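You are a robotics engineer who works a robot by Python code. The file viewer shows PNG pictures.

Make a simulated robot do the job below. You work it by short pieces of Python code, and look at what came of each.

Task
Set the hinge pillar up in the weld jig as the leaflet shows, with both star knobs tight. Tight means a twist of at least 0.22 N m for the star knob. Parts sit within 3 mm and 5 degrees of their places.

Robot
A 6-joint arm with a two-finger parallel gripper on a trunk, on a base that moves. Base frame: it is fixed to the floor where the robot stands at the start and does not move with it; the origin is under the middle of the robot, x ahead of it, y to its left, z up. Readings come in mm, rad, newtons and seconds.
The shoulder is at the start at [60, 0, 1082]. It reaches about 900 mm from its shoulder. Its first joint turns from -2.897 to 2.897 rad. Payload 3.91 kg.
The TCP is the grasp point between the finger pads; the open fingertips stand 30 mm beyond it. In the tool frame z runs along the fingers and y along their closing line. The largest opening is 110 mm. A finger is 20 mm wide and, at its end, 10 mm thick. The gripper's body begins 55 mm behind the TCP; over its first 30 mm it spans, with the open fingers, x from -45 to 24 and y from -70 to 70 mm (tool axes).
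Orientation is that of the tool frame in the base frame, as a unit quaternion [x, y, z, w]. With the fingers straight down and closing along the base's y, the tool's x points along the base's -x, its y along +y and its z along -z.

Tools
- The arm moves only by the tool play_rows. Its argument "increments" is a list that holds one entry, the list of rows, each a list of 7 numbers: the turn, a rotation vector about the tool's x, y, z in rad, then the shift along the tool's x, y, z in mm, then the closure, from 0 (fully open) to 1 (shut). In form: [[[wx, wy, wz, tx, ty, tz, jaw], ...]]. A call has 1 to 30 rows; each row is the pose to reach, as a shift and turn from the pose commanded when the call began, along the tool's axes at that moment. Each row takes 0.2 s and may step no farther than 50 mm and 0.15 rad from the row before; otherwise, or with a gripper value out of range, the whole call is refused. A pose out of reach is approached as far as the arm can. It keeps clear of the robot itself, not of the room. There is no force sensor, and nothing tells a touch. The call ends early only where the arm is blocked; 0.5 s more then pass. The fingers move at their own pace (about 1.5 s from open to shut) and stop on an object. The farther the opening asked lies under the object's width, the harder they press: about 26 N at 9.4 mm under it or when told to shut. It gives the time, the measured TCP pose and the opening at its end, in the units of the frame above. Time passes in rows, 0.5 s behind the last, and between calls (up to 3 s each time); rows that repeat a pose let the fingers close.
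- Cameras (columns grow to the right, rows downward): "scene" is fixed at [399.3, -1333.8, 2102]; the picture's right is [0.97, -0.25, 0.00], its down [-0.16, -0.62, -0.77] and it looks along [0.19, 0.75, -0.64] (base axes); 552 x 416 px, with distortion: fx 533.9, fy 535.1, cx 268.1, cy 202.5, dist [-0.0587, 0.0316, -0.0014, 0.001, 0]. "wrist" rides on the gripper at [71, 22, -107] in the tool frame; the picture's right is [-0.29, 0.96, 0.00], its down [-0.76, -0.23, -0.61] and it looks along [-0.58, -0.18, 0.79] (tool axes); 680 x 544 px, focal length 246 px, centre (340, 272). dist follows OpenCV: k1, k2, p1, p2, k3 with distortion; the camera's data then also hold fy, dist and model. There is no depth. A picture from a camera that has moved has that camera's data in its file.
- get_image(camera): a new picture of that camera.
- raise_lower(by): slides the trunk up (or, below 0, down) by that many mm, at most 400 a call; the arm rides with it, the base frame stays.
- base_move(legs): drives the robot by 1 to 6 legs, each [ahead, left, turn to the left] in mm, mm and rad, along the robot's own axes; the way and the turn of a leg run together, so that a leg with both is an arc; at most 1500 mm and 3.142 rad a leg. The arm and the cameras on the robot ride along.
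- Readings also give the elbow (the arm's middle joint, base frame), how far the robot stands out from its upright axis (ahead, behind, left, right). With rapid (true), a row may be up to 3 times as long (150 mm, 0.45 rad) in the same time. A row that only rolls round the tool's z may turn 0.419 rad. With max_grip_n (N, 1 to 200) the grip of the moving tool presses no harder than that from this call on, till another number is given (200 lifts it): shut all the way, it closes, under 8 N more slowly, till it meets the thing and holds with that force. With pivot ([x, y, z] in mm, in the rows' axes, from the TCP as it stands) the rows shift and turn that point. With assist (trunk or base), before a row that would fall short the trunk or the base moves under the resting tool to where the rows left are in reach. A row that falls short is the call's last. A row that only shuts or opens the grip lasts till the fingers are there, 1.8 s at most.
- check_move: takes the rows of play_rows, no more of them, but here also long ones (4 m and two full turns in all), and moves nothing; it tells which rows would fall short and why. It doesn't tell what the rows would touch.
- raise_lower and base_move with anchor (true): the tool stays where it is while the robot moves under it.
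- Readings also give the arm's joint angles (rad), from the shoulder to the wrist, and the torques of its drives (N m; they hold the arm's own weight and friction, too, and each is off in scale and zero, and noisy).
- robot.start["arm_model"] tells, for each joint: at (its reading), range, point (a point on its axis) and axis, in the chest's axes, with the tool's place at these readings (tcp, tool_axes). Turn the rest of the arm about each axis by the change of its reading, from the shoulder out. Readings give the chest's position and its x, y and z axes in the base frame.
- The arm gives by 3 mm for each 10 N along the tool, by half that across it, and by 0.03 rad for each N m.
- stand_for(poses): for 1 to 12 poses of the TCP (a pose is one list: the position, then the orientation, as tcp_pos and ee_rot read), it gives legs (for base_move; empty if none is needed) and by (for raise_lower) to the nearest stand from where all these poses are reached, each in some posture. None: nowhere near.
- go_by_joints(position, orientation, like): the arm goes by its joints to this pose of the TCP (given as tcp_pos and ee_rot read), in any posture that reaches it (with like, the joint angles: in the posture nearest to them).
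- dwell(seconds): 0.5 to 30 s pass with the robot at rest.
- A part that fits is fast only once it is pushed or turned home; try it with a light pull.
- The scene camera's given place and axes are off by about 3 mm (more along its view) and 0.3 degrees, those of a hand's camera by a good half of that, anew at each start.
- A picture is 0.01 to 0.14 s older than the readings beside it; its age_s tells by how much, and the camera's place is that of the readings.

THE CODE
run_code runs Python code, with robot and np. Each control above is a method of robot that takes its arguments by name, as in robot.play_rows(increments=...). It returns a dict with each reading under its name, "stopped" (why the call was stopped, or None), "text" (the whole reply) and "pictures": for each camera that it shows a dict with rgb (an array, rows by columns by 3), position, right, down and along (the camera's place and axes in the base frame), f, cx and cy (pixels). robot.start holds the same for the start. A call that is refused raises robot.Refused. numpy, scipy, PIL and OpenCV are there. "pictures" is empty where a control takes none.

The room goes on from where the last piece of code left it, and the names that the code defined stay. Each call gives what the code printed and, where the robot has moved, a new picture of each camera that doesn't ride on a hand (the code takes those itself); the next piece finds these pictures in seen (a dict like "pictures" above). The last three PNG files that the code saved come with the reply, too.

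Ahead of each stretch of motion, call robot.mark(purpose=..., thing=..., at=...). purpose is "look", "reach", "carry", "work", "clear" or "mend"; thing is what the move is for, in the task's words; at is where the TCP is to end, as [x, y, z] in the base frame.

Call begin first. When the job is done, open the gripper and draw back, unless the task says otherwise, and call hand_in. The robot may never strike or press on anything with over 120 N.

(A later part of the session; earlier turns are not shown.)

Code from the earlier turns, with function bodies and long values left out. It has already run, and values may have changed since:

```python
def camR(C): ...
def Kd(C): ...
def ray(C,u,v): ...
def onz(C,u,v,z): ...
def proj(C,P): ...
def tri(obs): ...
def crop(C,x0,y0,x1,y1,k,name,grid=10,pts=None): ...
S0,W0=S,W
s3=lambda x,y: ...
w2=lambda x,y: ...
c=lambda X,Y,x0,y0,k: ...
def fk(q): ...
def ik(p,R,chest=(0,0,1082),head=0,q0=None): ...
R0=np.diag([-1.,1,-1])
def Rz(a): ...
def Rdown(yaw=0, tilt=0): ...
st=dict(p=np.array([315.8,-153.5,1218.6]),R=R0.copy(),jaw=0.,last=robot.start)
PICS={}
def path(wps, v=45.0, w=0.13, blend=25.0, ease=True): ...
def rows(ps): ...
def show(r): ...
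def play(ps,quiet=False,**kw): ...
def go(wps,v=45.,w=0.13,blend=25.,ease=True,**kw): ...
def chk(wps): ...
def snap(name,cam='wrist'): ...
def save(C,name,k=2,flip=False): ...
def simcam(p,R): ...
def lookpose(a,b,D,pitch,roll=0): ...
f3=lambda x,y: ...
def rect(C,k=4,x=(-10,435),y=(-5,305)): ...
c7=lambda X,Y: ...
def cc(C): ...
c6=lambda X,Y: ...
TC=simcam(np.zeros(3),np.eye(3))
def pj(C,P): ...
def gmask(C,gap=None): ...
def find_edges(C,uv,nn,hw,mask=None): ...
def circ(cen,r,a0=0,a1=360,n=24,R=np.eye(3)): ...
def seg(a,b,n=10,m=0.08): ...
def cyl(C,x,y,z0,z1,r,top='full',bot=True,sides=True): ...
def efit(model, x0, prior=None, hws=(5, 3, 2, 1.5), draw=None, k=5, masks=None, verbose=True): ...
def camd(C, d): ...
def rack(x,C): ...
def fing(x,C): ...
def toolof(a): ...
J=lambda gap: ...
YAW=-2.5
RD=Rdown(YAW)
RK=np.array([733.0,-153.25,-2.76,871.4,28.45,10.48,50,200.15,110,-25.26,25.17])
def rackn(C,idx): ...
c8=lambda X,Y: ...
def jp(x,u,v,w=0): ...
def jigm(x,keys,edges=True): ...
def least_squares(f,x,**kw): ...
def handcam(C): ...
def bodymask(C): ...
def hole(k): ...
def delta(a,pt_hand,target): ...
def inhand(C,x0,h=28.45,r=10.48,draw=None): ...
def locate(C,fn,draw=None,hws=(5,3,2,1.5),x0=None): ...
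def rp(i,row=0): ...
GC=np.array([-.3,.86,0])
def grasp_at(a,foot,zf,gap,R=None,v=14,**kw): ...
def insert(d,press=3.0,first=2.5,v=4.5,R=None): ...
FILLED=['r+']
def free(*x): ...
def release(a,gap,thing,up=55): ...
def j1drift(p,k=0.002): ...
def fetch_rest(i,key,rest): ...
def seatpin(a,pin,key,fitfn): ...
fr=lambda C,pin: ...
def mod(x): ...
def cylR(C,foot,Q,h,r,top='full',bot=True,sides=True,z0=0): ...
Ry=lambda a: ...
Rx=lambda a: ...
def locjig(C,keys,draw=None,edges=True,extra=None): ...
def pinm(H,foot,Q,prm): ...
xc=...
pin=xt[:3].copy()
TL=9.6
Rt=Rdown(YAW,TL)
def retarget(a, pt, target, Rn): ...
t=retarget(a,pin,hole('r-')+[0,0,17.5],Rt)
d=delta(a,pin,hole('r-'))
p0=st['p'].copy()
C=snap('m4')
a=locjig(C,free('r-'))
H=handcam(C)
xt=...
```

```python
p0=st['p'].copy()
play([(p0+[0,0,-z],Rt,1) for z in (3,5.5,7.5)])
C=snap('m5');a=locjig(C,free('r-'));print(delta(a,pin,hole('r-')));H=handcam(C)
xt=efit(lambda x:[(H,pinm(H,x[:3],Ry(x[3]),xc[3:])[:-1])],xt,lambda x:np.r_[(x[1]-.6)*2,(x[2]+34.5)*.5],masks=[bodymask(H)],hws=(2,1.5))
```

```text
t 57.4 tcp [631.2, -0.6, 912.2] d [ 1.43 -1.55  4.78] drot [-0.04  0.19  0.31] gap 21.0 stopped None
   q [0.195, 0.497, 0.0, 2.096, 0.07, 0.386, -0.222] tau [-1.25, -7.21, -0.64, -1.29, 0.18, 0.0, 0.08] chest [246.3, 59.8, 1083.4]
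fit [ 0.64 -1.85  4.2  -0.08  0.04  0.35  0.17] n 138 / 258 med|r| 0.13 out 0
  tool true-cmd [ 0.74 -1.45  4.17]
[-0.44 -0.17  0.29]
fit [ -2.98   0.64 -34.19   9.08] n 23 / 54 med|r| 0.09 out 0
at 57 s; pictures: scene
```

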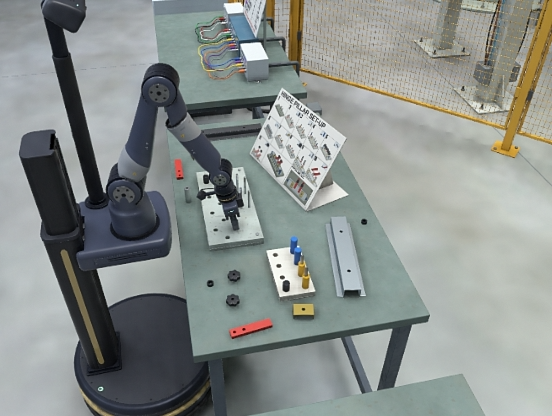

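```python
FILLED.append('r-');aS=a
t3=PICS['r3']['true'];t1=PICS['r1']['true'];t2=PICS['r2']['true']
xh=efit(lambda x:[(t3,[circ((x[0],x[1],RK[3]),x[2])])],[*rp(0)[:2],7.8]);print(rp(0))
def rq(u,v): return np.array([RK[0],RK[1],RK[3]])+Rz(RK[2])@[u,v,0]
xb=efit(lambda x:[(t1,cyl(t1,*rq(x[0],0)[:2],RK[3],RK[3]+x[1],x[2],top='far')+cyl(t1,*rq(x[0],-50)[:2],RK[3],RK[3]+x[1],x[2],top='far')+cyl(t1,*rq(x[0],-150)[:2],RK[3],RK[3]+x[3],x[4],top='far'))],[60,60,10,50,10],draw='a.png',hws=(6,4,2,1.5))
crop(S0,280,230,320,295,18,'b.png')
```

```text
fit [ 732.86 -153.32    8.17] n 24 / 24 med|r| 0.06 out 0
[ 733.   -153.25  871.4 ]
fit [59.88 59.32 10.41 48.15 10.6 ] n 88 / 120 med|r| 0.07 out 0
at 57 s; pictures: a.png, b.png
```

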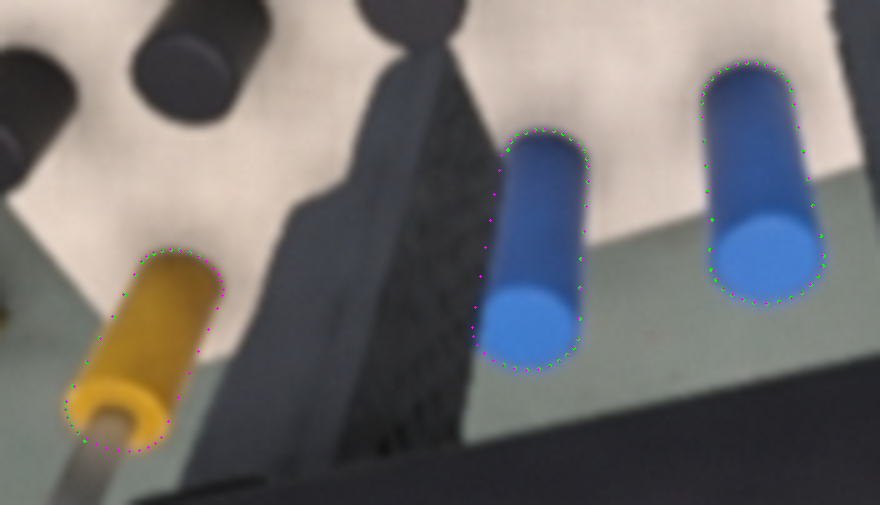

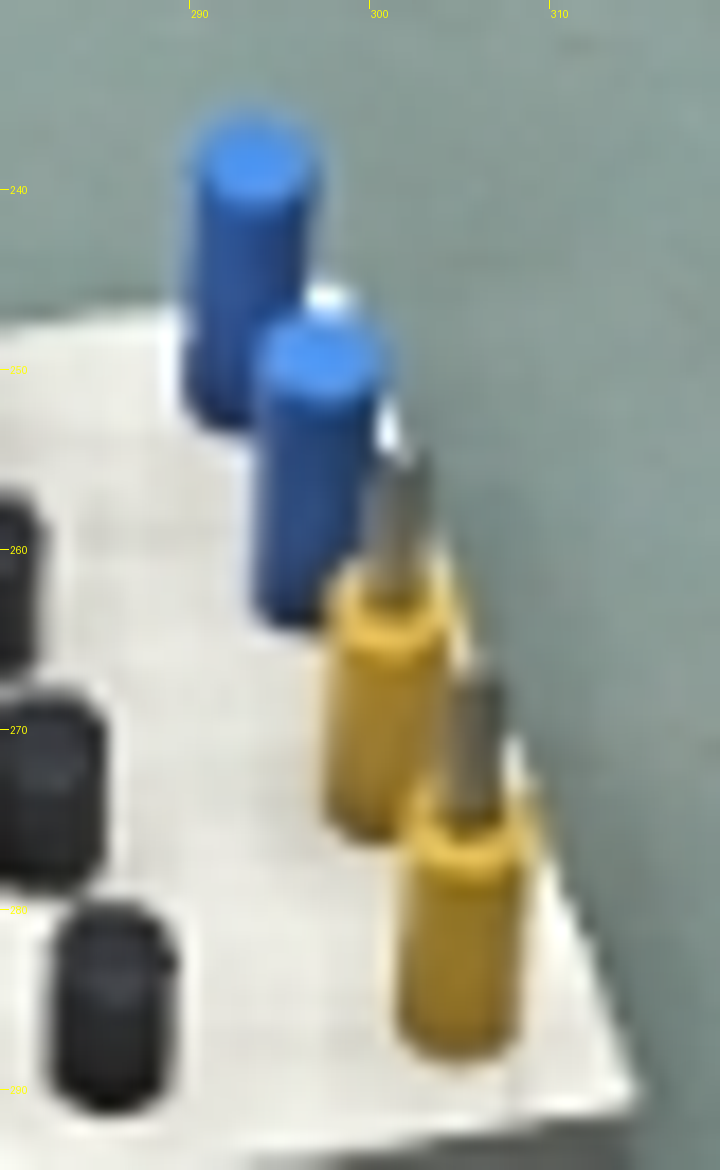

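```python
RH={(0,i):('b' if i==3 else None) for i in range(4)};RH.update({(1,0):'u',(1,1):'u',(1,2):'y',(1,3):'y'})
DIM={'b':(28.45,10.48),'u':(59.3,10.41),'y':(48.15,10.5)}
def rackm(C,skip=None):
    cx,cy,yaw,zt,h,r,pit,L,Wd,ox,oy=RK;Q=Rz(yaw);o=np.array([cx,cy,0]);Ls=[]
    for (row,i),k in RH.items():
        if (row,i)==skip: continue
        p=rp(i,row)
        if k is None: Ls.append(circ(p,8.15))
        else: Ls+=cyl(C,p[0],p[1],zt,zt+DIM[k][0],DIM[k][1],top='far' if k!='y' else None)
    cs=[o+Q@[ox+a,oy+b,zt] for a,b in[(0,0),(0,-L),(Wd,-L),(Wd,0)]]
    return Ls+[seg(cs[0],cs[1],30,.03),seg(cs[0],cs[3],14),seg(cs[1],cs[2],14)]
def align(pin,key,a,h2=16.5,name=None):
    d=delta(a,pin,hole(key)+[0,0,h2]);p,_=toolof(a);er=p-st['p']
    d[:2]+=0.5*(er-[-.2,-.9,0])[:2]
    p0=st['p'].copy();R=st['R']
    play([(p0+d*[1,1,.45],R,1),(p0+d*[1,1,.85],R,1),(p0+d,R,1)])
    C=snap('k_'+key);a=locjig(C,free(key));print('to hole',delta(a,pin,hole(key)));return a
seat=release(aS,33,'rest pin')
i=3;t=rp(i)+[-1.2,-1.8,28.5+30+10]
robot.mark(purpose='reach',thing='rest pin',at=(rp(i)+[0,0,36]).tolist())
go([(seat+[0,0,55],Rt,J(33),25),(t+[-10,0,35],RD),(t,RD,None,18)],blend=25)
C=snap('r13');a=locate(C,rackm);print('to pin',delta(a,GC+[0,0,-36],rp(i)))
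grasp_at(a,rp(i),36,33)
C=snap('g13');a=locate(C,lambda a:rackm(a,(0,3)));p,R=toolof(a);f=R0@R.T@(rp(i)-p);print('foot in hand',f)
assert 19<st['last']['finger_gap']<23
RH[(0,3)]=None
pin=inhand(C,np.array([f[0],f[1],f[2]-1.0]),28.65,10.55)
g=st['p'].copy();key='f-';h=hole(key)
robot.mark(purpose='carry',thing='rest pin',at=(h-pin).tolist())
t=h-pin+[0.2,.9,27]
go([(g+[0,0,30],RD,1,14),(g+[0,0,75],RD,1,30),(t+[0,0,40],RD,1),(t,RD,1,18)],blend=25)
C=snap('j_'+key);a=locjig(C,free(key),draw='a.png');pin=inhand(C,pin,28.65,10.55);print('to hole',delta(a,pin,hole(key)))
a=align(pin,key,a)
```

```text
t 61.7 tcp [726.7, -305.8, 941.8] d [ 2.12 -0.92  1.9 ] drot [-0.12 -0.23  0.32] gap 33.0 stopped None
   q [0.712, 0.916, 0.0, 1.131, 0.0, 1.091, -0.677] tau [-0.14, -21.36, -0.63, -5.31, -0.03, 0.04, 0.05] chest [246.6, 59.0, 1082.1]
fit [ 2.19  0.12 -0.59 -0.02 -0.23  0.32] n 241 / 302 med|r| 0.13 out 0
  tool true-cmd [ 2.76  0.48 -0.3 ]
to pin [ -1.44   0.46 -32.2 ]
t 63.3 tcp [724.9, -306.3, 907.4] d [ 1.76 -1.89 -0.3 ] drot [-0.   -0.11  0.32] gap 21.1 stopped None
   q [0.714, 0.965, 0.0, 1.15, 0.0, 1.023, -0.679] tau [-0.06, -21.72, -0.7, -5.19, 0.03, -0.05, 0.02] chest [246.6, 58.9, 1082.1]
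fit [ 0.93  1.04 -0.44 -0.19 -0.28  0.22] n 154 / 262 med|r| 0.12 out 0
  tool true-cmd [ 1.55  0.96 -0.01]
foot in hand [  0.89   0.53 -36.29]
fit [  1.42   0.49 -37.27] n 17 / 28 med|r| 0.25 out 0
t 67.4 tcp [564.7, 2.1, 943.2] d [ 0.55 -1.36  1.53] drot [-0.   -0.11  0.32] gap 21.2 stopped None
   q [0.22, 0.328, 0.0, 2.178, 0.0, 0.634, -0.183] tau [0.4, -8.88, -0.61, -3.5, 0.0, 0.0, 0.02] chest [246.7, 60.6, 1081.2]
fit [-0.49 -1.74  0.8  -0.08 -0.04  0.44 -0.03] n 143 / 238 med|r| 0.11 out 0
  tool true-cmd [-0.23 -1.35  0.89]
fit [  1.55   0.41 -37.25] n 17 / 28 med|r| 0.18 out 1
to hole [ -0.15   0.64 -27.9 ]
t 68.3 tcp [565.1, 2.4, 930.5] d [ 1.11 -1.47  0.23] drot [-0.11  0.    0.32] gap 21.2 stopped None
   q [0.215, 0.37, 0.0, 2.183, 0.0, 0.586, -0.18] tau [0.02, -9.8, -0.64, -3.22, 0.0, -0.06, 0.02] chest [246.7, 60.6, 1081.2]
fit [ 0.64 -1.79  0.78 -0.1  -0.04  0.41 -0.  ] n 127 / 238 med|r| 0.13 out 0
  tool true-cmd [ 0.91 -1.48  0.88]
to hole [ -1.12   0.37 -16.5 ]
at 68 s; pictures: scene, a.png
```

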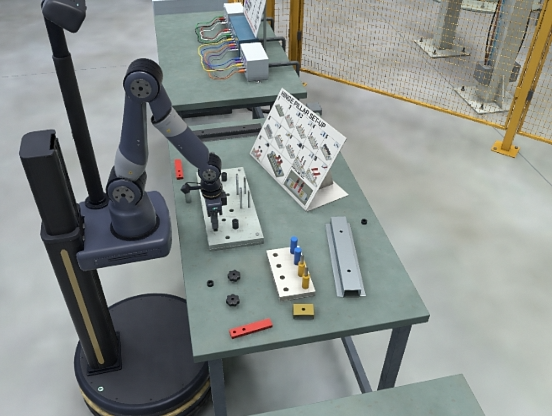

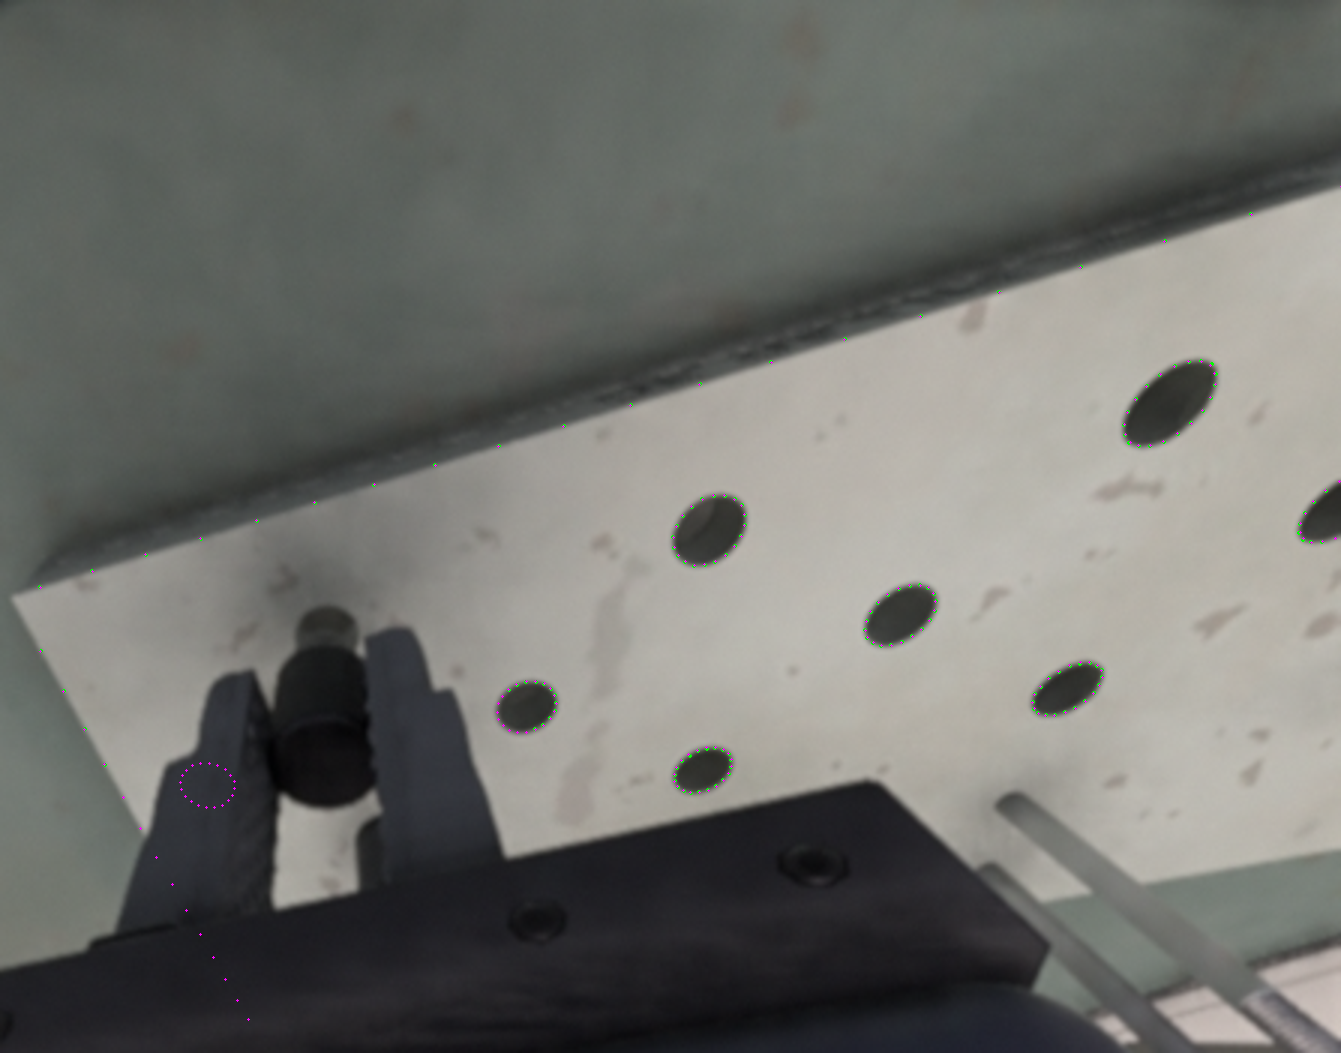

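```python
def enter_home(a,pin,key,fitfn,gain=.85,h1=8.0):
    d=delta(a,pin,hole(key));p0=st['p'].copy();R=st['R'];D=-d[2]-h1;z0=toolof(a)[0][2]-p0[2]
    play([(p0+[d[0]*gain,d[1]*gain,-z],R,1) for z in (1,D*.35,D*.68,D)])
    C=snap('e_'+key);a=locjig(C,free(key));p2=fitfn(C,pin);d=delta(a,p2,hole(key));print('entered?',d)
    assert -d[2]<h1+1.5 and np.hypot(*d[:2])<1.3
    p0=st['p'].copy();D=-d[2]+2.5
    play([(p0+[d[0]*.4,d[1]*.4,-z],R,1) for z in (D*.4,D*.75,D)])
    C=snap('s_'+key);a=locjig(C,free(key));p2=fitfn(C,pin);d=delta(a,p2,hole(key));print('left',d)
    assert abs(d[2])<1.3 and np.hypot(*d[:2])<1.5
    FILLED.append(key);return a
a=enter_home(a,pin,'f-',fr)
```

```text
t 69.4 tcp [564.3, 3.5, 923.9] d [ 1.26 -0.69  2.13] drot [-0.35 -0.22  0.21] gap 21.2 stopped None
   q [0.213, 0.393, 0.0, 2.194, -0.003, 0.55, -0.175] tau [-0.33, -8.74, -0.58, -2.02, 0.08, 0.49, 0.04] chest [246.8, 60.5, 1081.2]
fit [ 0.65 -1.68  1.01 -0.18 -0.25  0.45  0.02] n 116 / 238 med|r| 0.13 out 0
  tool true-cmd [ 1.31 -1.47  1.39]
fit [  1.52   0.43 -37.24] n 15 / 28 med|r| 0.29 out 0
entered? [-0.67  0.07 -8.53]
t 70.3 tcp [564.3, 2.2, 914.0] d [ 1.53 -2.01  3.26] drot [-0.23 -0.11  0.21] gap 21.2 stopped None
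   q [0.215, 0.428, 0.0, 2.197, -0.002, 0.513, -0.176] tau [0.15, -6.87, -0.58, -0.7, 0.21, 0.38, -0.02] chest [246.5, 60.4, 1081.4]
fit [ 1.2  -1.83  2.57 -0.15 -0.14  0.45  0.03] n 103 / 238 med|r| 0.14 out 0
  tool true-cmd [ 1.66 -1.56  2.82]
fit [  1.38   0.44 -37.23] n 16 / 28 med|r| 0.28 out 0
left [-0.54  0.1   1.07]
at 70 s; pictures: scene
```

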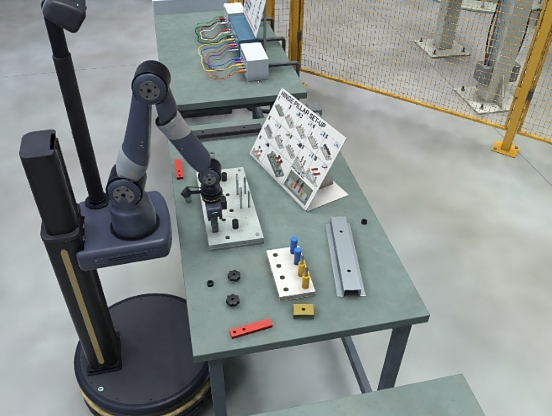

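```python
aS=a
def onplane(C,u,v,n,d):
    r=ray(C,u,v);o=np.array(C['position']);return o+r*(d-o@n)/(r@n)
for uv in [(370.3,207.2),(381,203.5),(387,205),(391,213),(394.5,224),(403.5,223.5),(411,243),(419,256),(429,278)]:
    P=onplane(TC,*uv,np.array([1,0,0.]),10.5);print(uv,P-[0,20.3+.86,0])
# check the seated rests in the last picture of the far ones
a=PICS['j6']['true']
crop(PICS['j_f-'],380,60,680,300,4,'a.png')
```

```text
(370.3, 207.2) [10.5   1.08 31.39]
(381, 203.5) [10.5   7.59 32.31]
(387, 205) [10.5  10.49 27.99]
(391, 213) [10.5  10.93 16.75]
(394.5, 224) [10.5  10.56  3.97]
(403.5, 223.5) [10.5  14.62  2.12]
(411, 243) [ 10.5   14.11 -16.03]
(419, 256) [ 10.5   14.88 -26.35]
(429, 278) [ 10.5   14.86 -40.13]
at 70 s; pictures: a.png
```

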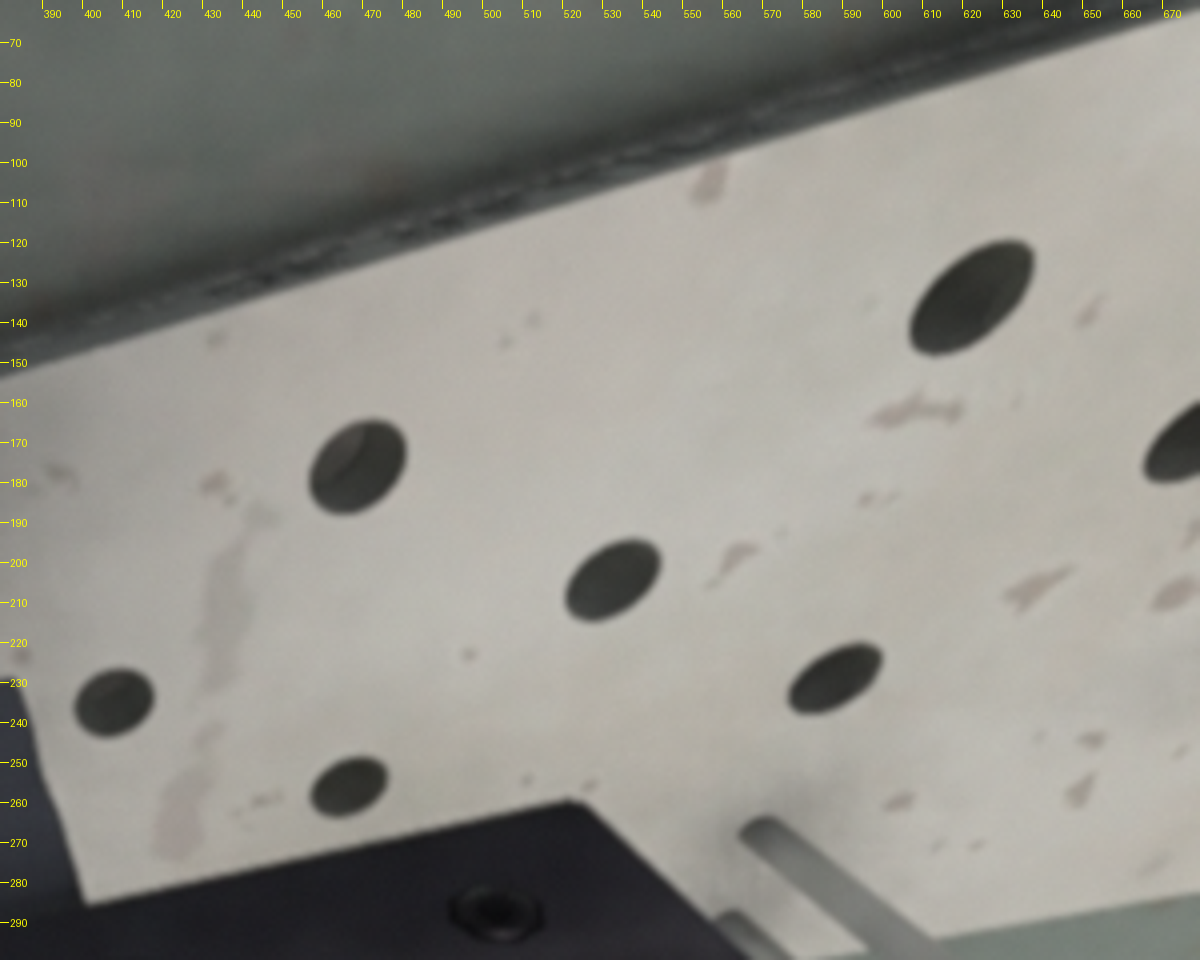

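```python
seat=release(aS,33,'rest pin')
i=2;foot=rp(i,1);t=foot+[-1.5,-1.5,86]
robot.mark(purpose='reach',thing='locating pin',at=(foot+[0,0,46]).tolist())
go([(seat+[0,0,50],RD,J(33),25),((700,-200,1015),RD),(t+[0,0,55],RD),(t,RD,None,18)],blend=20)
C=snap('r22');a=locate(C,lambda a:rackm(a),draw='a.png');print('to pin',delta(a,GC+[0,0,-46],foot));save(C,'w.png')
```

```text
t 75.0 tcp [786.4, -258.0, 958.0] d [-0.22 -0.48  0.6 ] drot [-0.23 -0.11  0.21] gap 33.1 stopped None
   q [0.581, 0.939, 0.0, 1.028, 0.0, 1.171, -0.546] tau [-0.12, -21.48, -0.61, -6.07, -0.02, 0.03, 0.05] chest [247.5, 58.4, 1082.1]
fit [ 0.4   0.92  0.1  -0.   -0.14  0.31] n 269 / 286 med|r| 0.24 out 1
  tool true-cmd [0.8  1.29 0.27]
to pin [  0.86  -0.65 -40.27]
at 75 s; pictures: scene, a.png, w.png
```

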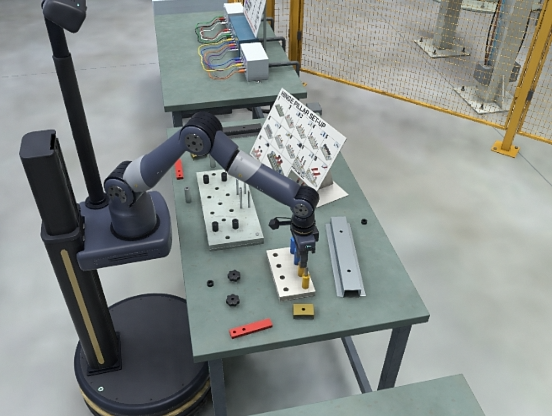

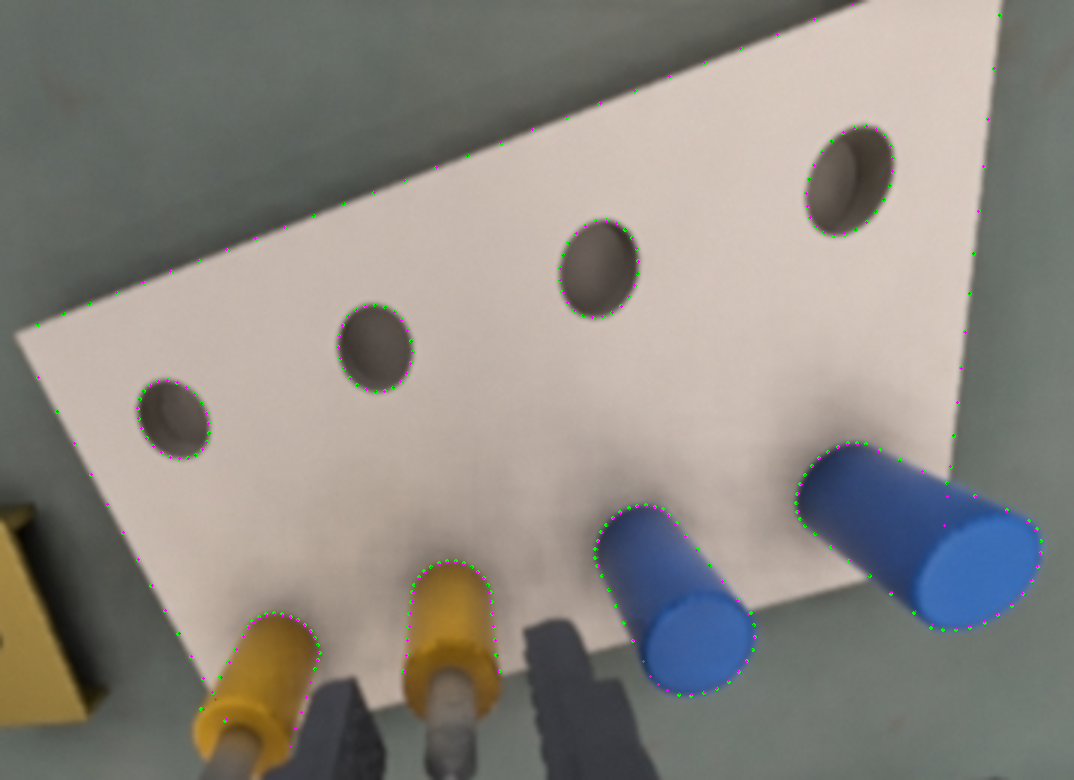

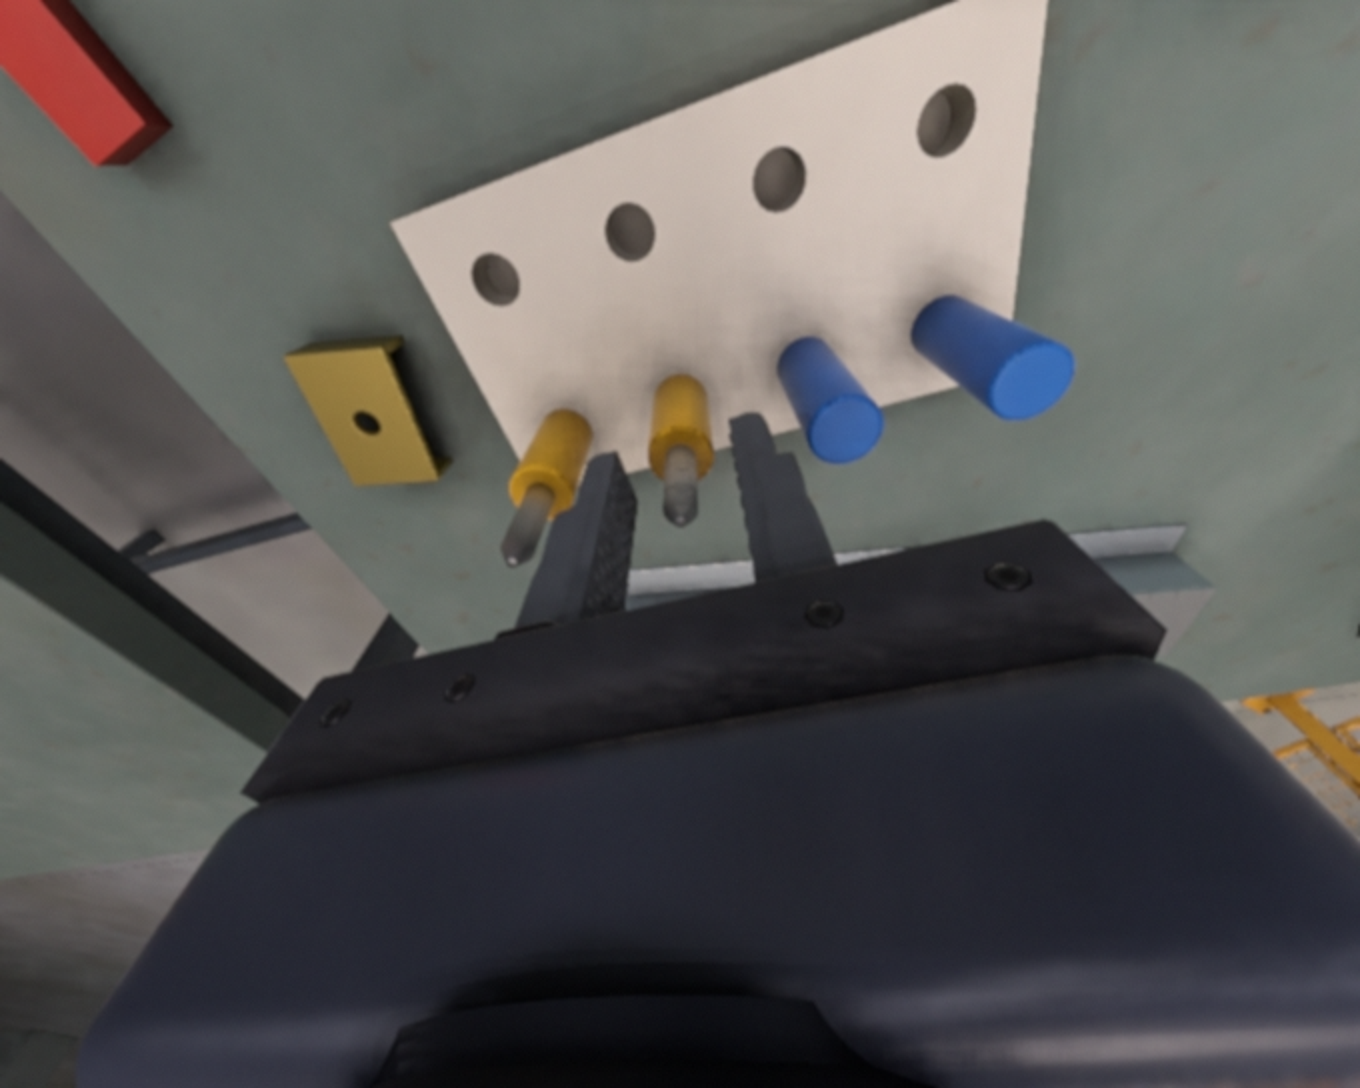

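```python
C=PICS['r22'];c0=cc(C)
def mod(x):
    a=camd(c0,x[:6]);L=[circ(rp(i),x[6]) for i in range(4)]
    for i in (0,1):L+=cyl(a,*rq(x[7],-50*i)[:2],RK[3],RK[3]+x[8],x[9],top='far')
    for i in (2,3):L+=cyl(a,*rq(x[7],-50*i)[:2],RK[3],RK[3]+48,x[10],top=None)
    cs=[rq(u,v) for u,v in[(-x[11],x[12]),(-x[11],-150-x[12]),(85,-150-x[12]),(85,x[12])]]
    return [(a,L+[seg(cs[0],cs[1],30,.03),seg(cs[0],cs[3],14),seg(cs[1],cs[2],14)])]
x=efit(mod,[.4,.9,.1,0,-.14,.3,8.15,60,59.3,10.4,10.5,25,25],lambda x:x[:6]/np.array([3,3,3,.3,.3,.3])*.3,hws=(3,2,1.5))
a=camd(c0,x[:6]);ROW=x[7];RHR=x[6];DIM['u']=(x[8],x[9]);DIM['y']=(48.15,x[10])
for i,uv in[(2,w2(681,516)),(3,w2(513,560))]:
    f=rp(i,1);print(least_squares(lambda z:pj(a,f+[0,0,z[0]])[0]-uv,[80]).x)
xy=efit(lambda x:[(a,cyl(a,*rp(2,1)[:2],RK[3]+x[0],RK[3]+75,x[1],top=None)+[circ(rp(2,1)+[0,0,x[0]],DIM['y'][1])])],[48,5],draw='a.png',k=10,hws=(3,2,1.5))
def rackm(C,skip=None):
    cx,cy,yaw,zt,h,r,pit,L,Wd,ox,oy=RK;Ls=[]
    for (row,i),k in RH.items():
        if (row,i)==skip: continue
        p=rp(i,row)
        if k is None: Ls.append(circ(p,RHR))
        else: Ls+=cyl(C,p[0],p[1],zt,zt+DIM[k][0],DIM[k][1],top='far' if k!='y' else None)
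    cs=[rq(u,v) for u,v in[(-RX,RY),(-RX,-150-RY),(85,-150-RY),(85,RY)]]
    return Ls+[seg(cs[0],cs[1],30,.03),seg(cs[0],cs[3],14),seg(cs[1],cs[2],14)]
RX,RY=x[11],x[12]
a=locate(C,rackm);foot=rp(2,1);print(delta(a,GC+[0,0,-46],foot))
def inhand2(C,x0,kind,draw=None):
    H=handcam(C);h,r=DIM[kind]
    def m(x):
        L=cyl(H,x[0],x[1],x[2],x[2]+h,r,top='far' if kind=='u' else None,sides=True)
        return [(H,L)]
    return efit(m,x0,lambda x:np.r_[(x[2]-x0[2])*5,(x[1]-.65)*.5],masks=[bodymask(H)],draw=draw,hws=(3,2,1.5),k=8)
def pick_tall(a,i,kind,key,zf,thing):
    foot=rp(i,1);grasp_at(a,foot,zf,33)
    C=snap('g2%d'%i);a=locate(C,lambda a:rackm(a,(1,i)));p,R=toolof(a);f=R0@R.T@(foot-p);print('foot in hand',f)
    assert 19<st['last']['finger_gap']<23
    RH[(1,i)]=None
    pin=inhand2(C,f-[0,0,.3],kind)
    g=st['p'].copy();h=hole(key)
    robot.mark(purpose='carry',thing=thing,at=(h-pin).tolist())
    t=h-pin+[0,1.2,27]
    via=[((606,20,g[2]+95),RD,1)] if h[1]>100 else []
    go([(g+[0,0,30],RD,1,14),(g+[0,0,100],RD,1,30)]+via+[(t+[0,0,55],RD,1),(t,RD,1,18)],blend=22)
    C=snap('j_'+key);a=locjig(C,free(key),draw='a.png');pin=inhand2(C,pin,kind,draw='b.png');print('to hole',delta(a,pin,hole(key)))
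    return a,pin
a,pin=pick_tall(a,2,'y','m+1',46,'locating pin')
```

```text
fit [ 0.45  1.27  0.28 -0.1  -0.13  0.31  8.24 59.96 59.47 10.65 10.7  25.15 25.25] n 268 / 286 med|r| 0.06 out 0
[82.89]
[84.44]
fit [48.57  4.86] n 42 / 50 med|r| 0.20 out 3
fit [ 0.45  1.27  0.28 -0.1  -0.13  0.31] n 268 / 286 med|r| 0.06 out 0
  tool true-cmd [0.83 1.46 0.48]
[  0.8   -0.75 -40.48]
t 76.9 tcp [787.4, -259.1, 917.1] d [-0.01 -0.82  0.18] drot [0.   0.   0.32] gap 21.7 stopped None
   q [0.581, 1.0, 0.0, 1.044, 0.0, 1.094, -0.546] tau [0.19, -22.44, -0.64, -5.93, -0.02, -0.06, 0.01] chest [247.6, 58.4, 1082.1]
fit [ 0.25  1.19  0.46 -0.08 -0.05  0.31] n 240 / 260 med|r| 0.10 out 0
  tool true-cmd [0.49 1.41 0.56]
foot in hand [  0.1    0.91 -46.09]
fit [  0.2    0.68 -46.39] n 13 / 26 med|r| 0.09 out 0
t 82.3 tcp [608.7, 225.9, 952.1] d [-0.94 -0.82  1.31] drot [-0.11  0.    0.32] gap 21.8 stopped None
   q [-0.506, 0.463, 0.0, 1.918, -0.003, 0.757, 0.545] tau [0.65, -12.32, -0.67, -4.61, -0.08, 0.04, -0.01] chest [247.0, 60.4, 1082.0]
fit [-0.32  0.1   0.03 -0.16 -0.1   0.33 -0.11] n 193 / 218 med|r| 0.19 out 0
  tool true-cmd [0.   0.21 0.22]
fit [ -0.13   1.09 -46.39] n 14 / 26 med|r| 0.17 out 1
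to hole [  0.2   -1.7  -27.21]
at 82 s; pictures: scene, a.png, b.png
```

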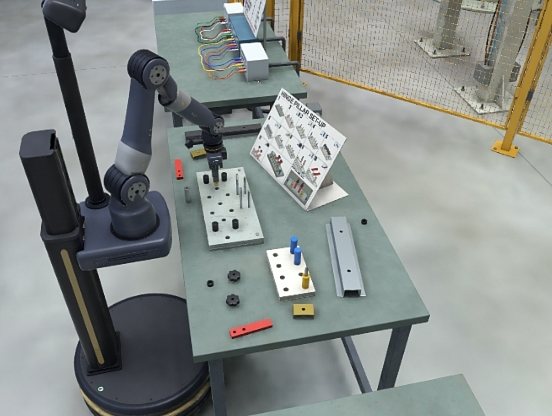

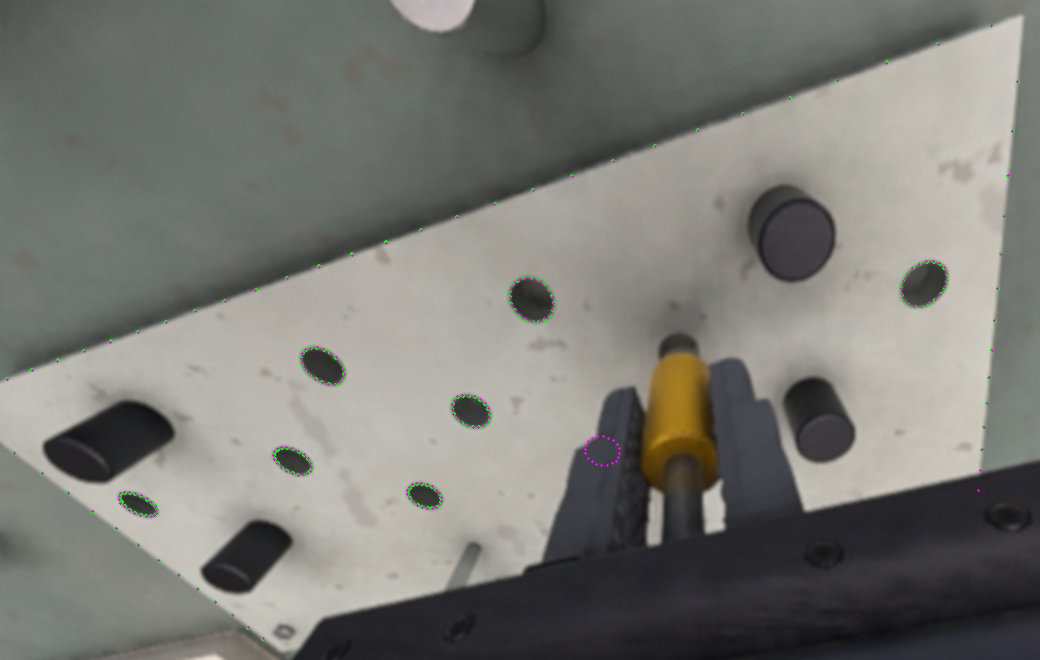

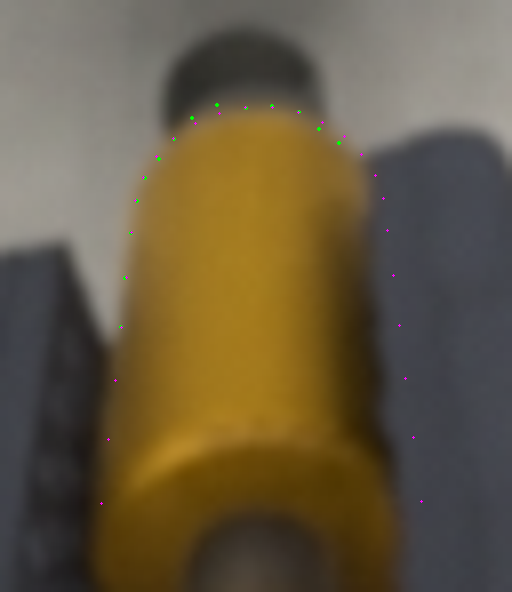

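```python
pin=np.array([0.1,0.8,-46.2])
def fy(C,pin): inhand2(C,pin,'y');return pin
a=align(pin,'m+1',a)
a=enter_home(a,pin,'m+1',fy)
```

```text
t 83.2 tcp [609.4, 225.1, 941.6] d [-0.34 -0.77  1.72] drot [-0.11  0.    0.32] gap 21.8 stopped None
   q [-0.503, 0.489, 0.0, 1.927, -0.003, 0.724, 0.541] tau [-0.41, -12.82, -0.66, -3.74, 0.02, -0.1, 0.07] chest [247.1, 60.4, 1082.0]
fit [-0.45 -0.48  0.71 -0.19 -0.07  0.36 -0.09] n 190 / 218 med|r| 0.18 out 0
  tool true-cmd [-0.16 -0.39  0.88]
to hole [  0.09   0.08 -17.16]
t 84.3 tcp [609.5, 225.6, 932.3] d [-0.31 -0.34  1.58] drot [-0.11  0.    0.32] gap 21.8 stopped None
   q [-0.503, 0.511, 0.0, 1.932, -0.003, 0.696, 0.543] tau [0.04, -13.42, -0.66, -3.71, -0.01, -0.1, 0.04] chest [247.1, 60.5, 1082.0]
fit [-0.4  -0.39  1.38 -0.19 -0.05  0.34 -0.08] n 187 / 218 med|r| 0.20 out 0
  tool true-cmd [-0.16 -0.33  1.52]
fit [  0.12   0.88 -46.2 ] n 14 / 26 med|r| 0.12 out 0
entered? [ 0.03 -0.06 -8.64]
t 85.1 tcp [610.0, 225.7, 923.4] d [ 0.18 -0.22  3.82] drot [0.   0.   0.32] gap 21.8 stopped None
   q [-0.503, 0.534, 0.0, 1.936, -0.002, 0.67, 0.538] tau [0.83, -9.28, -0.64, -2.35, -0.06, -0.21, 0.01] chest [246.6, 60.3, 1082.3]
fit [-0.53 -0.62  3.87 -0.15 -0.06  0.36 -0.05] n 184 / 218 med|r| 0.18 out 0
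  tool true-cmd [-0.26 -0.46  4.01]
fit [  0.31   0.61 -46.2 ] n 13 / 26 med|r| 0.12 out 0
left [0.1  0.06 0.01]
at 85 s; pictures: scene
```

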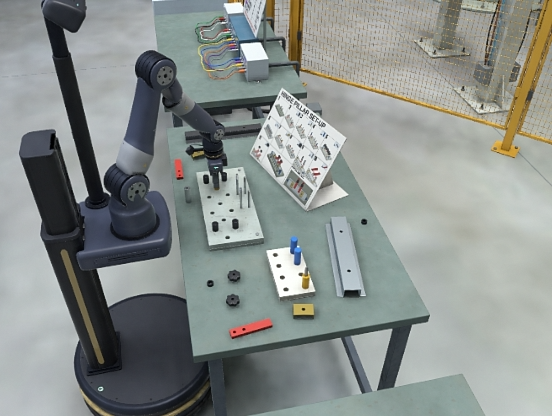

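```python
def goto_rack(seat,i,kind,thing,via=True,zup=1008):
    foot=rp(i,1);t=foot+[-1,-2,DIM[kind][0]+38]
    robot.mark(purpose='reach',thing=thing,at=(foot+[0,0,46]).tolist())
    w=[((seat[0],seat[1],zup),RD,J(33),28)]+([((612,30,1015),RD)] if via else [])+[((t[0],t[1],1015),RD),(t,RD,None,18)]
    go(w,blend=16)
    C=snap('r2%d'%i);a=locate(C,rackm);print('to pin',delta(a,GC+[0,0,-46],foot));return a
def place(a,pin,key,fitfn):
    a=align(pin,key,a);d=delta(a,pin,hole(key))
    if np.hypot(*d[:2])>0.55: return enter_home(a,pin,key,fitfn)
    insert(d*[.7,.7,1],press=2.8)
    C=snap('s_'+key);a=locjig(C,free(key));p2=fitfn(C,pin);d=delta(a,p2,hole(key));print('left',d)
    assert abs(d[2])<1.3 and np.hypot(*d[:2])<1.5
    FILLED.append(key);return a
seat=release(a,33,'locating pin',85)
a=goto_rack(seat,3,'y','locating pin')
a,pin=pick_tall(a,3,'y','m-1',46,'locating pin')
```

```text
t 91.1 tcp [786.5, -310.5, 959.2] d [ 1.83 -2.54  1.65] drot [0.   0.   0.32] gap 32.7 stopped None
   q [0.653, 1.019, 0.0, 0.867, 0.0, 1.251, -0.618] tau [-0.02, -23.61, -0.7, -5.92, -0.05, -0.08, 0.06] chest [247.0, 58.6, 1082.2]
fit [ 1.71 -0.57  0.95 -0.06 -0.06  0.32] n 263 / 284 med|r| 0.08 out 0
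  tool true-cmd [ 1.96 -0.3   1.05]
to pin [ -0.74   1.48 -41.2 ]
t 92.8 tcp [785.8, -306.8, 917.3] d [ 1.87 -0.32  0.95] drot [0.   0.   0.32] gap 21.7 stopped None
   q [0.651, 1.072, 0.0, 0.906, 0.0, 1.164, -0.616] tau [-0.04, -23.2, -0.61, -5.79, 0.04, 0.04, 0.02] chest [247.0, 58.5, 1082.2]
fit [ 0.99  0.31 -0.42 -0.02 -0.03  0.32] n 204 / 258 med|r| 0.11 out 0
  tool true-cmd [ 1.18  0.65 -0.37]
foot in hand [  0.54  -0.09 -44.58]
fit [  0.62   0.62 -44.88] n 13 / 26 med|r| 0.10 out 0
t 97.4 tcp [600.9, 46.7, 950.4] d [ 0.17 -0.28  1.12] drot [0.   0.   0.32] gap 21.5 stopped None
   q [0.038, 0.363, 0.0, 2.082, 0.0, 0.696, -0.003] tau [0.41, -10.17, -0.62, -3.69, 0.02, -0.11, 0.01] chest [245.8, 60.2, 1082.1]
fit [-0.74  1.28  1.34 -0.13  0.01  0.4   0.04] n 142 / 198 med|r| 0.15 out 0
  tool true-cmd [-0.57  1.52  1.39]
fit [  0.24   1.11 -44.88] n 13 / 26 med|r| 0.13 out 1
to hole [  0.91  -3.1  -28.38]
at 97 s; pictures: scene, a.png, b.png
```

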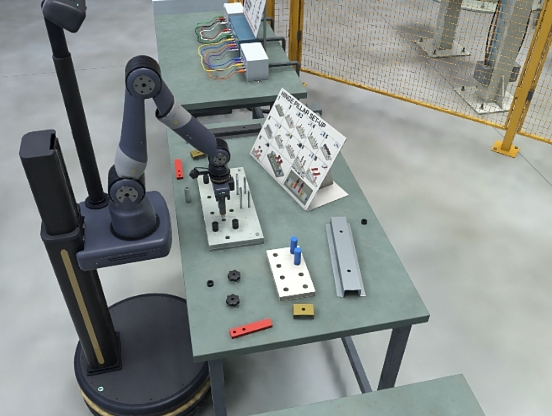

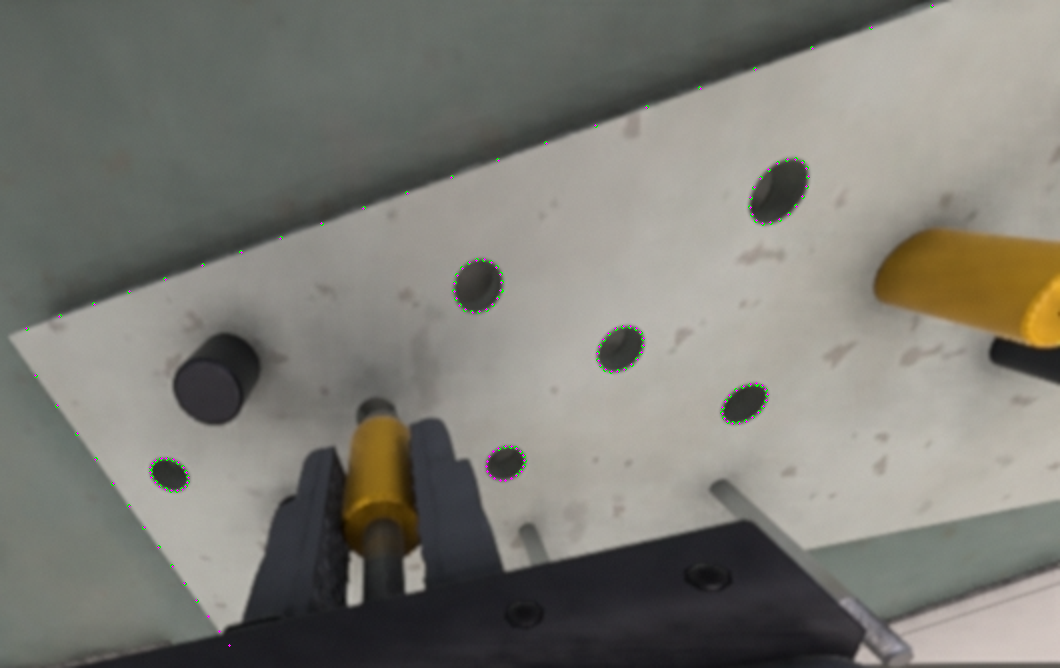

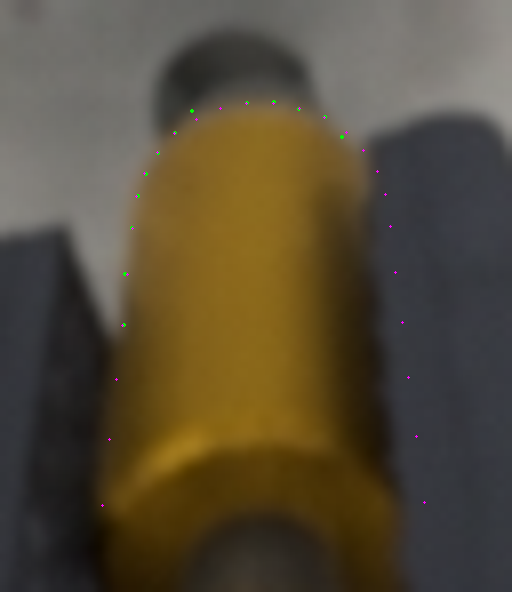

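```python
pin=np.array([0.55,0.75,-44.7])
a=place(a,pin,'m-1',fy)
```

```text
t 98.4 tcp [601.9, 46.6, 936.4] d [ 0.73  1.13 -0.82] drot [0.   0.   0.32] gap 21.5 stopped None
   q [0.045, 0.408, 0.0, 2.084, 0.0, 0.649, -0.01] tau [0.04, -11.55, -0.64, -3.81, 0.0, 0.03, -0.01] chest [245.8, 60.2, 1082.1]
fit [ 0.83  0.18 -0.59 -0.16  0.06  0.4   0.06] n 142 / 198 med|r| 0.12 out 0
  tool true-cmd [ 0.89  0.35 -0.59]
to hole [ -1.24  -0.02 -14.53]
t 99.4 tcp [600.3, 45.7, 931.8] d [0.19 0.25 1.11] drot [ 0.11 -0.    0.32] gap 21.5 stopped None
   q [0.051, 0.421, 0.0, 2.093, 0.005, 0.627, -0.019] tau [0.6, -10.42, -0.66, -3.46, -0.34, -0.13, 0.07] chest [245.8, 60.4, 1082.1]
fit [ 0.38 -0.66  0.65  0.04 -0.05  0.4   0.07] n 141 / 198 med|r| 0.16 out 0
  tool true-cmd [ 0.65 -0.09  0.69]
fit [  0.42   0.75 -44.7 ] n 13 / 26 med|r| 0.14 out 0
entered? [-0.02  0.28 -9.28]
t 100.2 tcp [600.4, 45.1, 922.8] d [ 0.3  -0.46  3.89] drot [ 0.11 -0.    0.32] gap 21.5 stopped None
   q [0.049, 0.45, 0.0, 2.096, 0.003, 0.592, -0.016] tau [0.21, -7.69, -0.63, -1.01, -0.3, 0.08, 0.07] chest [245.5, 60.4, 1082.4]
fit [ 0.81 -0.65  3.07 -0.01 -0.06  0.38  0.07] n 139 / 198 med|r| 0.16 out 0
  tool true-cmd [ 1.09 -0.19  3.14]
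fit [  0.63   0.6  -44.7 ] n 13 / 26 med|r| 0.13 out 0
left [-0.46  0.31  0.05]
at 100 s; pictures: scene
```

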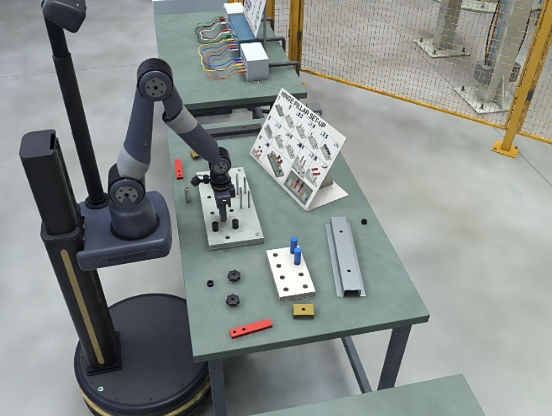

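```python
def pick_tall(a,i,kind,key,zf,thing,lift=100):
    foot=rp(i,1);grasp_at(a,foot,zf,33)
    C=snap('g2%d'%i);a=locate(C,lambda a:rackm(a,(1,i)));p,R=toolof(a);f=R0@R.T@(foot-p);print('foot in hand',f)
    assert 19<st['last']['finger_gap']<23
    RH[(1,i)]=None
    pin=inhand2(C,f-[0,0,.15],kind);pin=np.array([(pin[0]+f[0])/2,.72,pin[2]])
    g=st['p'].copy();h=hole(key)
    robot.mark(purpose='carry',thing=thing,at=(h-pin).tolist())
    t=h-pin+[0,0,27]
    via=[((610,25,g[2]+lift),RD,1),((t[0],t[1]-15,g[2]+lift),RD,1)] if h[1]>100 else [(t+[0,0,50],RD,1)]
    go([(g+[0,0,30],RD,1,14),(g+[0,0,90],RD,1,30)]+via+[(t,RD,1,22)],blend=22)
    C=snap('j_'+key);a=locjig(C,free(key),draw='a.png');inhand2(C,pin,kind,draw='b.png');print('to hole',delta(a,pin,hole(key)))
    return a,pin
seat=release(a,33,'locating pin',85)
a=goto_rack(seat,0,'u','end stop',via=False)
a,pin=pick_tall(a,0,'u','m+2',52,'end stop',lift=125)
```

```text
t 104.6 tcp [790.9, -158.8, 969.5] d [-0.99 -0.66  0.63] drot [ 0.11 -0.12  0.32] gap 32.6 stopped None
   q [0.424, 0.817, 0.0, 1.218, 0.003, 1.105, -0.391] tau [0.02, -19.94, -0.69, -5.37, -0.02, -0.11, 0.04] chest [246.2, 59.7, 1082.1]
fit [-0.05 -1.15  0.64  0.18 -0.13  0.34] n 269 / 282 med|r| 0.13 out 0
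  tool true-cmd [ 0.34 -0.39  0.72]
to pin [  0.82   1.37 -52.2 ]
t 106.5 tcp [793.5, -157.8, 924.5] d [ 0.8  -1.01  1.82] drot [-0.   -0.11  0.44] gap 21.5 stopped None
   q [0.417, 0.89, 0.0, 1.248, 0.0, 1.002, -0.38] tau [-1.66, -20.77, -0.65, -4.61, 0.38, 0.07, 0.07] chest [246.4, 59.1, 1082.6]
fit [ 0.23  0.24  0.07  0.05 -0.07  0.3 ] n 229 / 242 med|r| 0.11 out 0
  tool true-cmd [0.49 0.71 0.14]
foot in hand [ -0.37  -0.12 -51.42]
fit [ -0.36   0.81 -51.59] n 22 / 40 med|r| 0.10 out 0
t 111.9 tcp [614.1, 313.7, 956.0] d [-0.36 -1.68  0.01] drot [ 0.11 -0.12  0.44] gap 21.5 stopped None
   q [-0.691, 0.557, 0.0, 1.738, 0.002, 0.843, 0.726] tau [0.45, -15.68, -0.59, -4.65, 0.04, -0.09, 0.01] chest [247.1, 60.5, 1081.8]
fit [ 0.3  -1.19 -0.31  0.01 -0.    0.32 -0.22] n 130 / 178 med|r| 0.15 out 1
  tool true-cmd [ 0.44 -0.78 -0.31]
fit [ -0.4    0.86 -51.59] n 20 / 40 med|r| 0.13 out 2
to hole [ -0.47   0.75 -26.69]
at 112 s; pictures: scene, a.png, b.png
```

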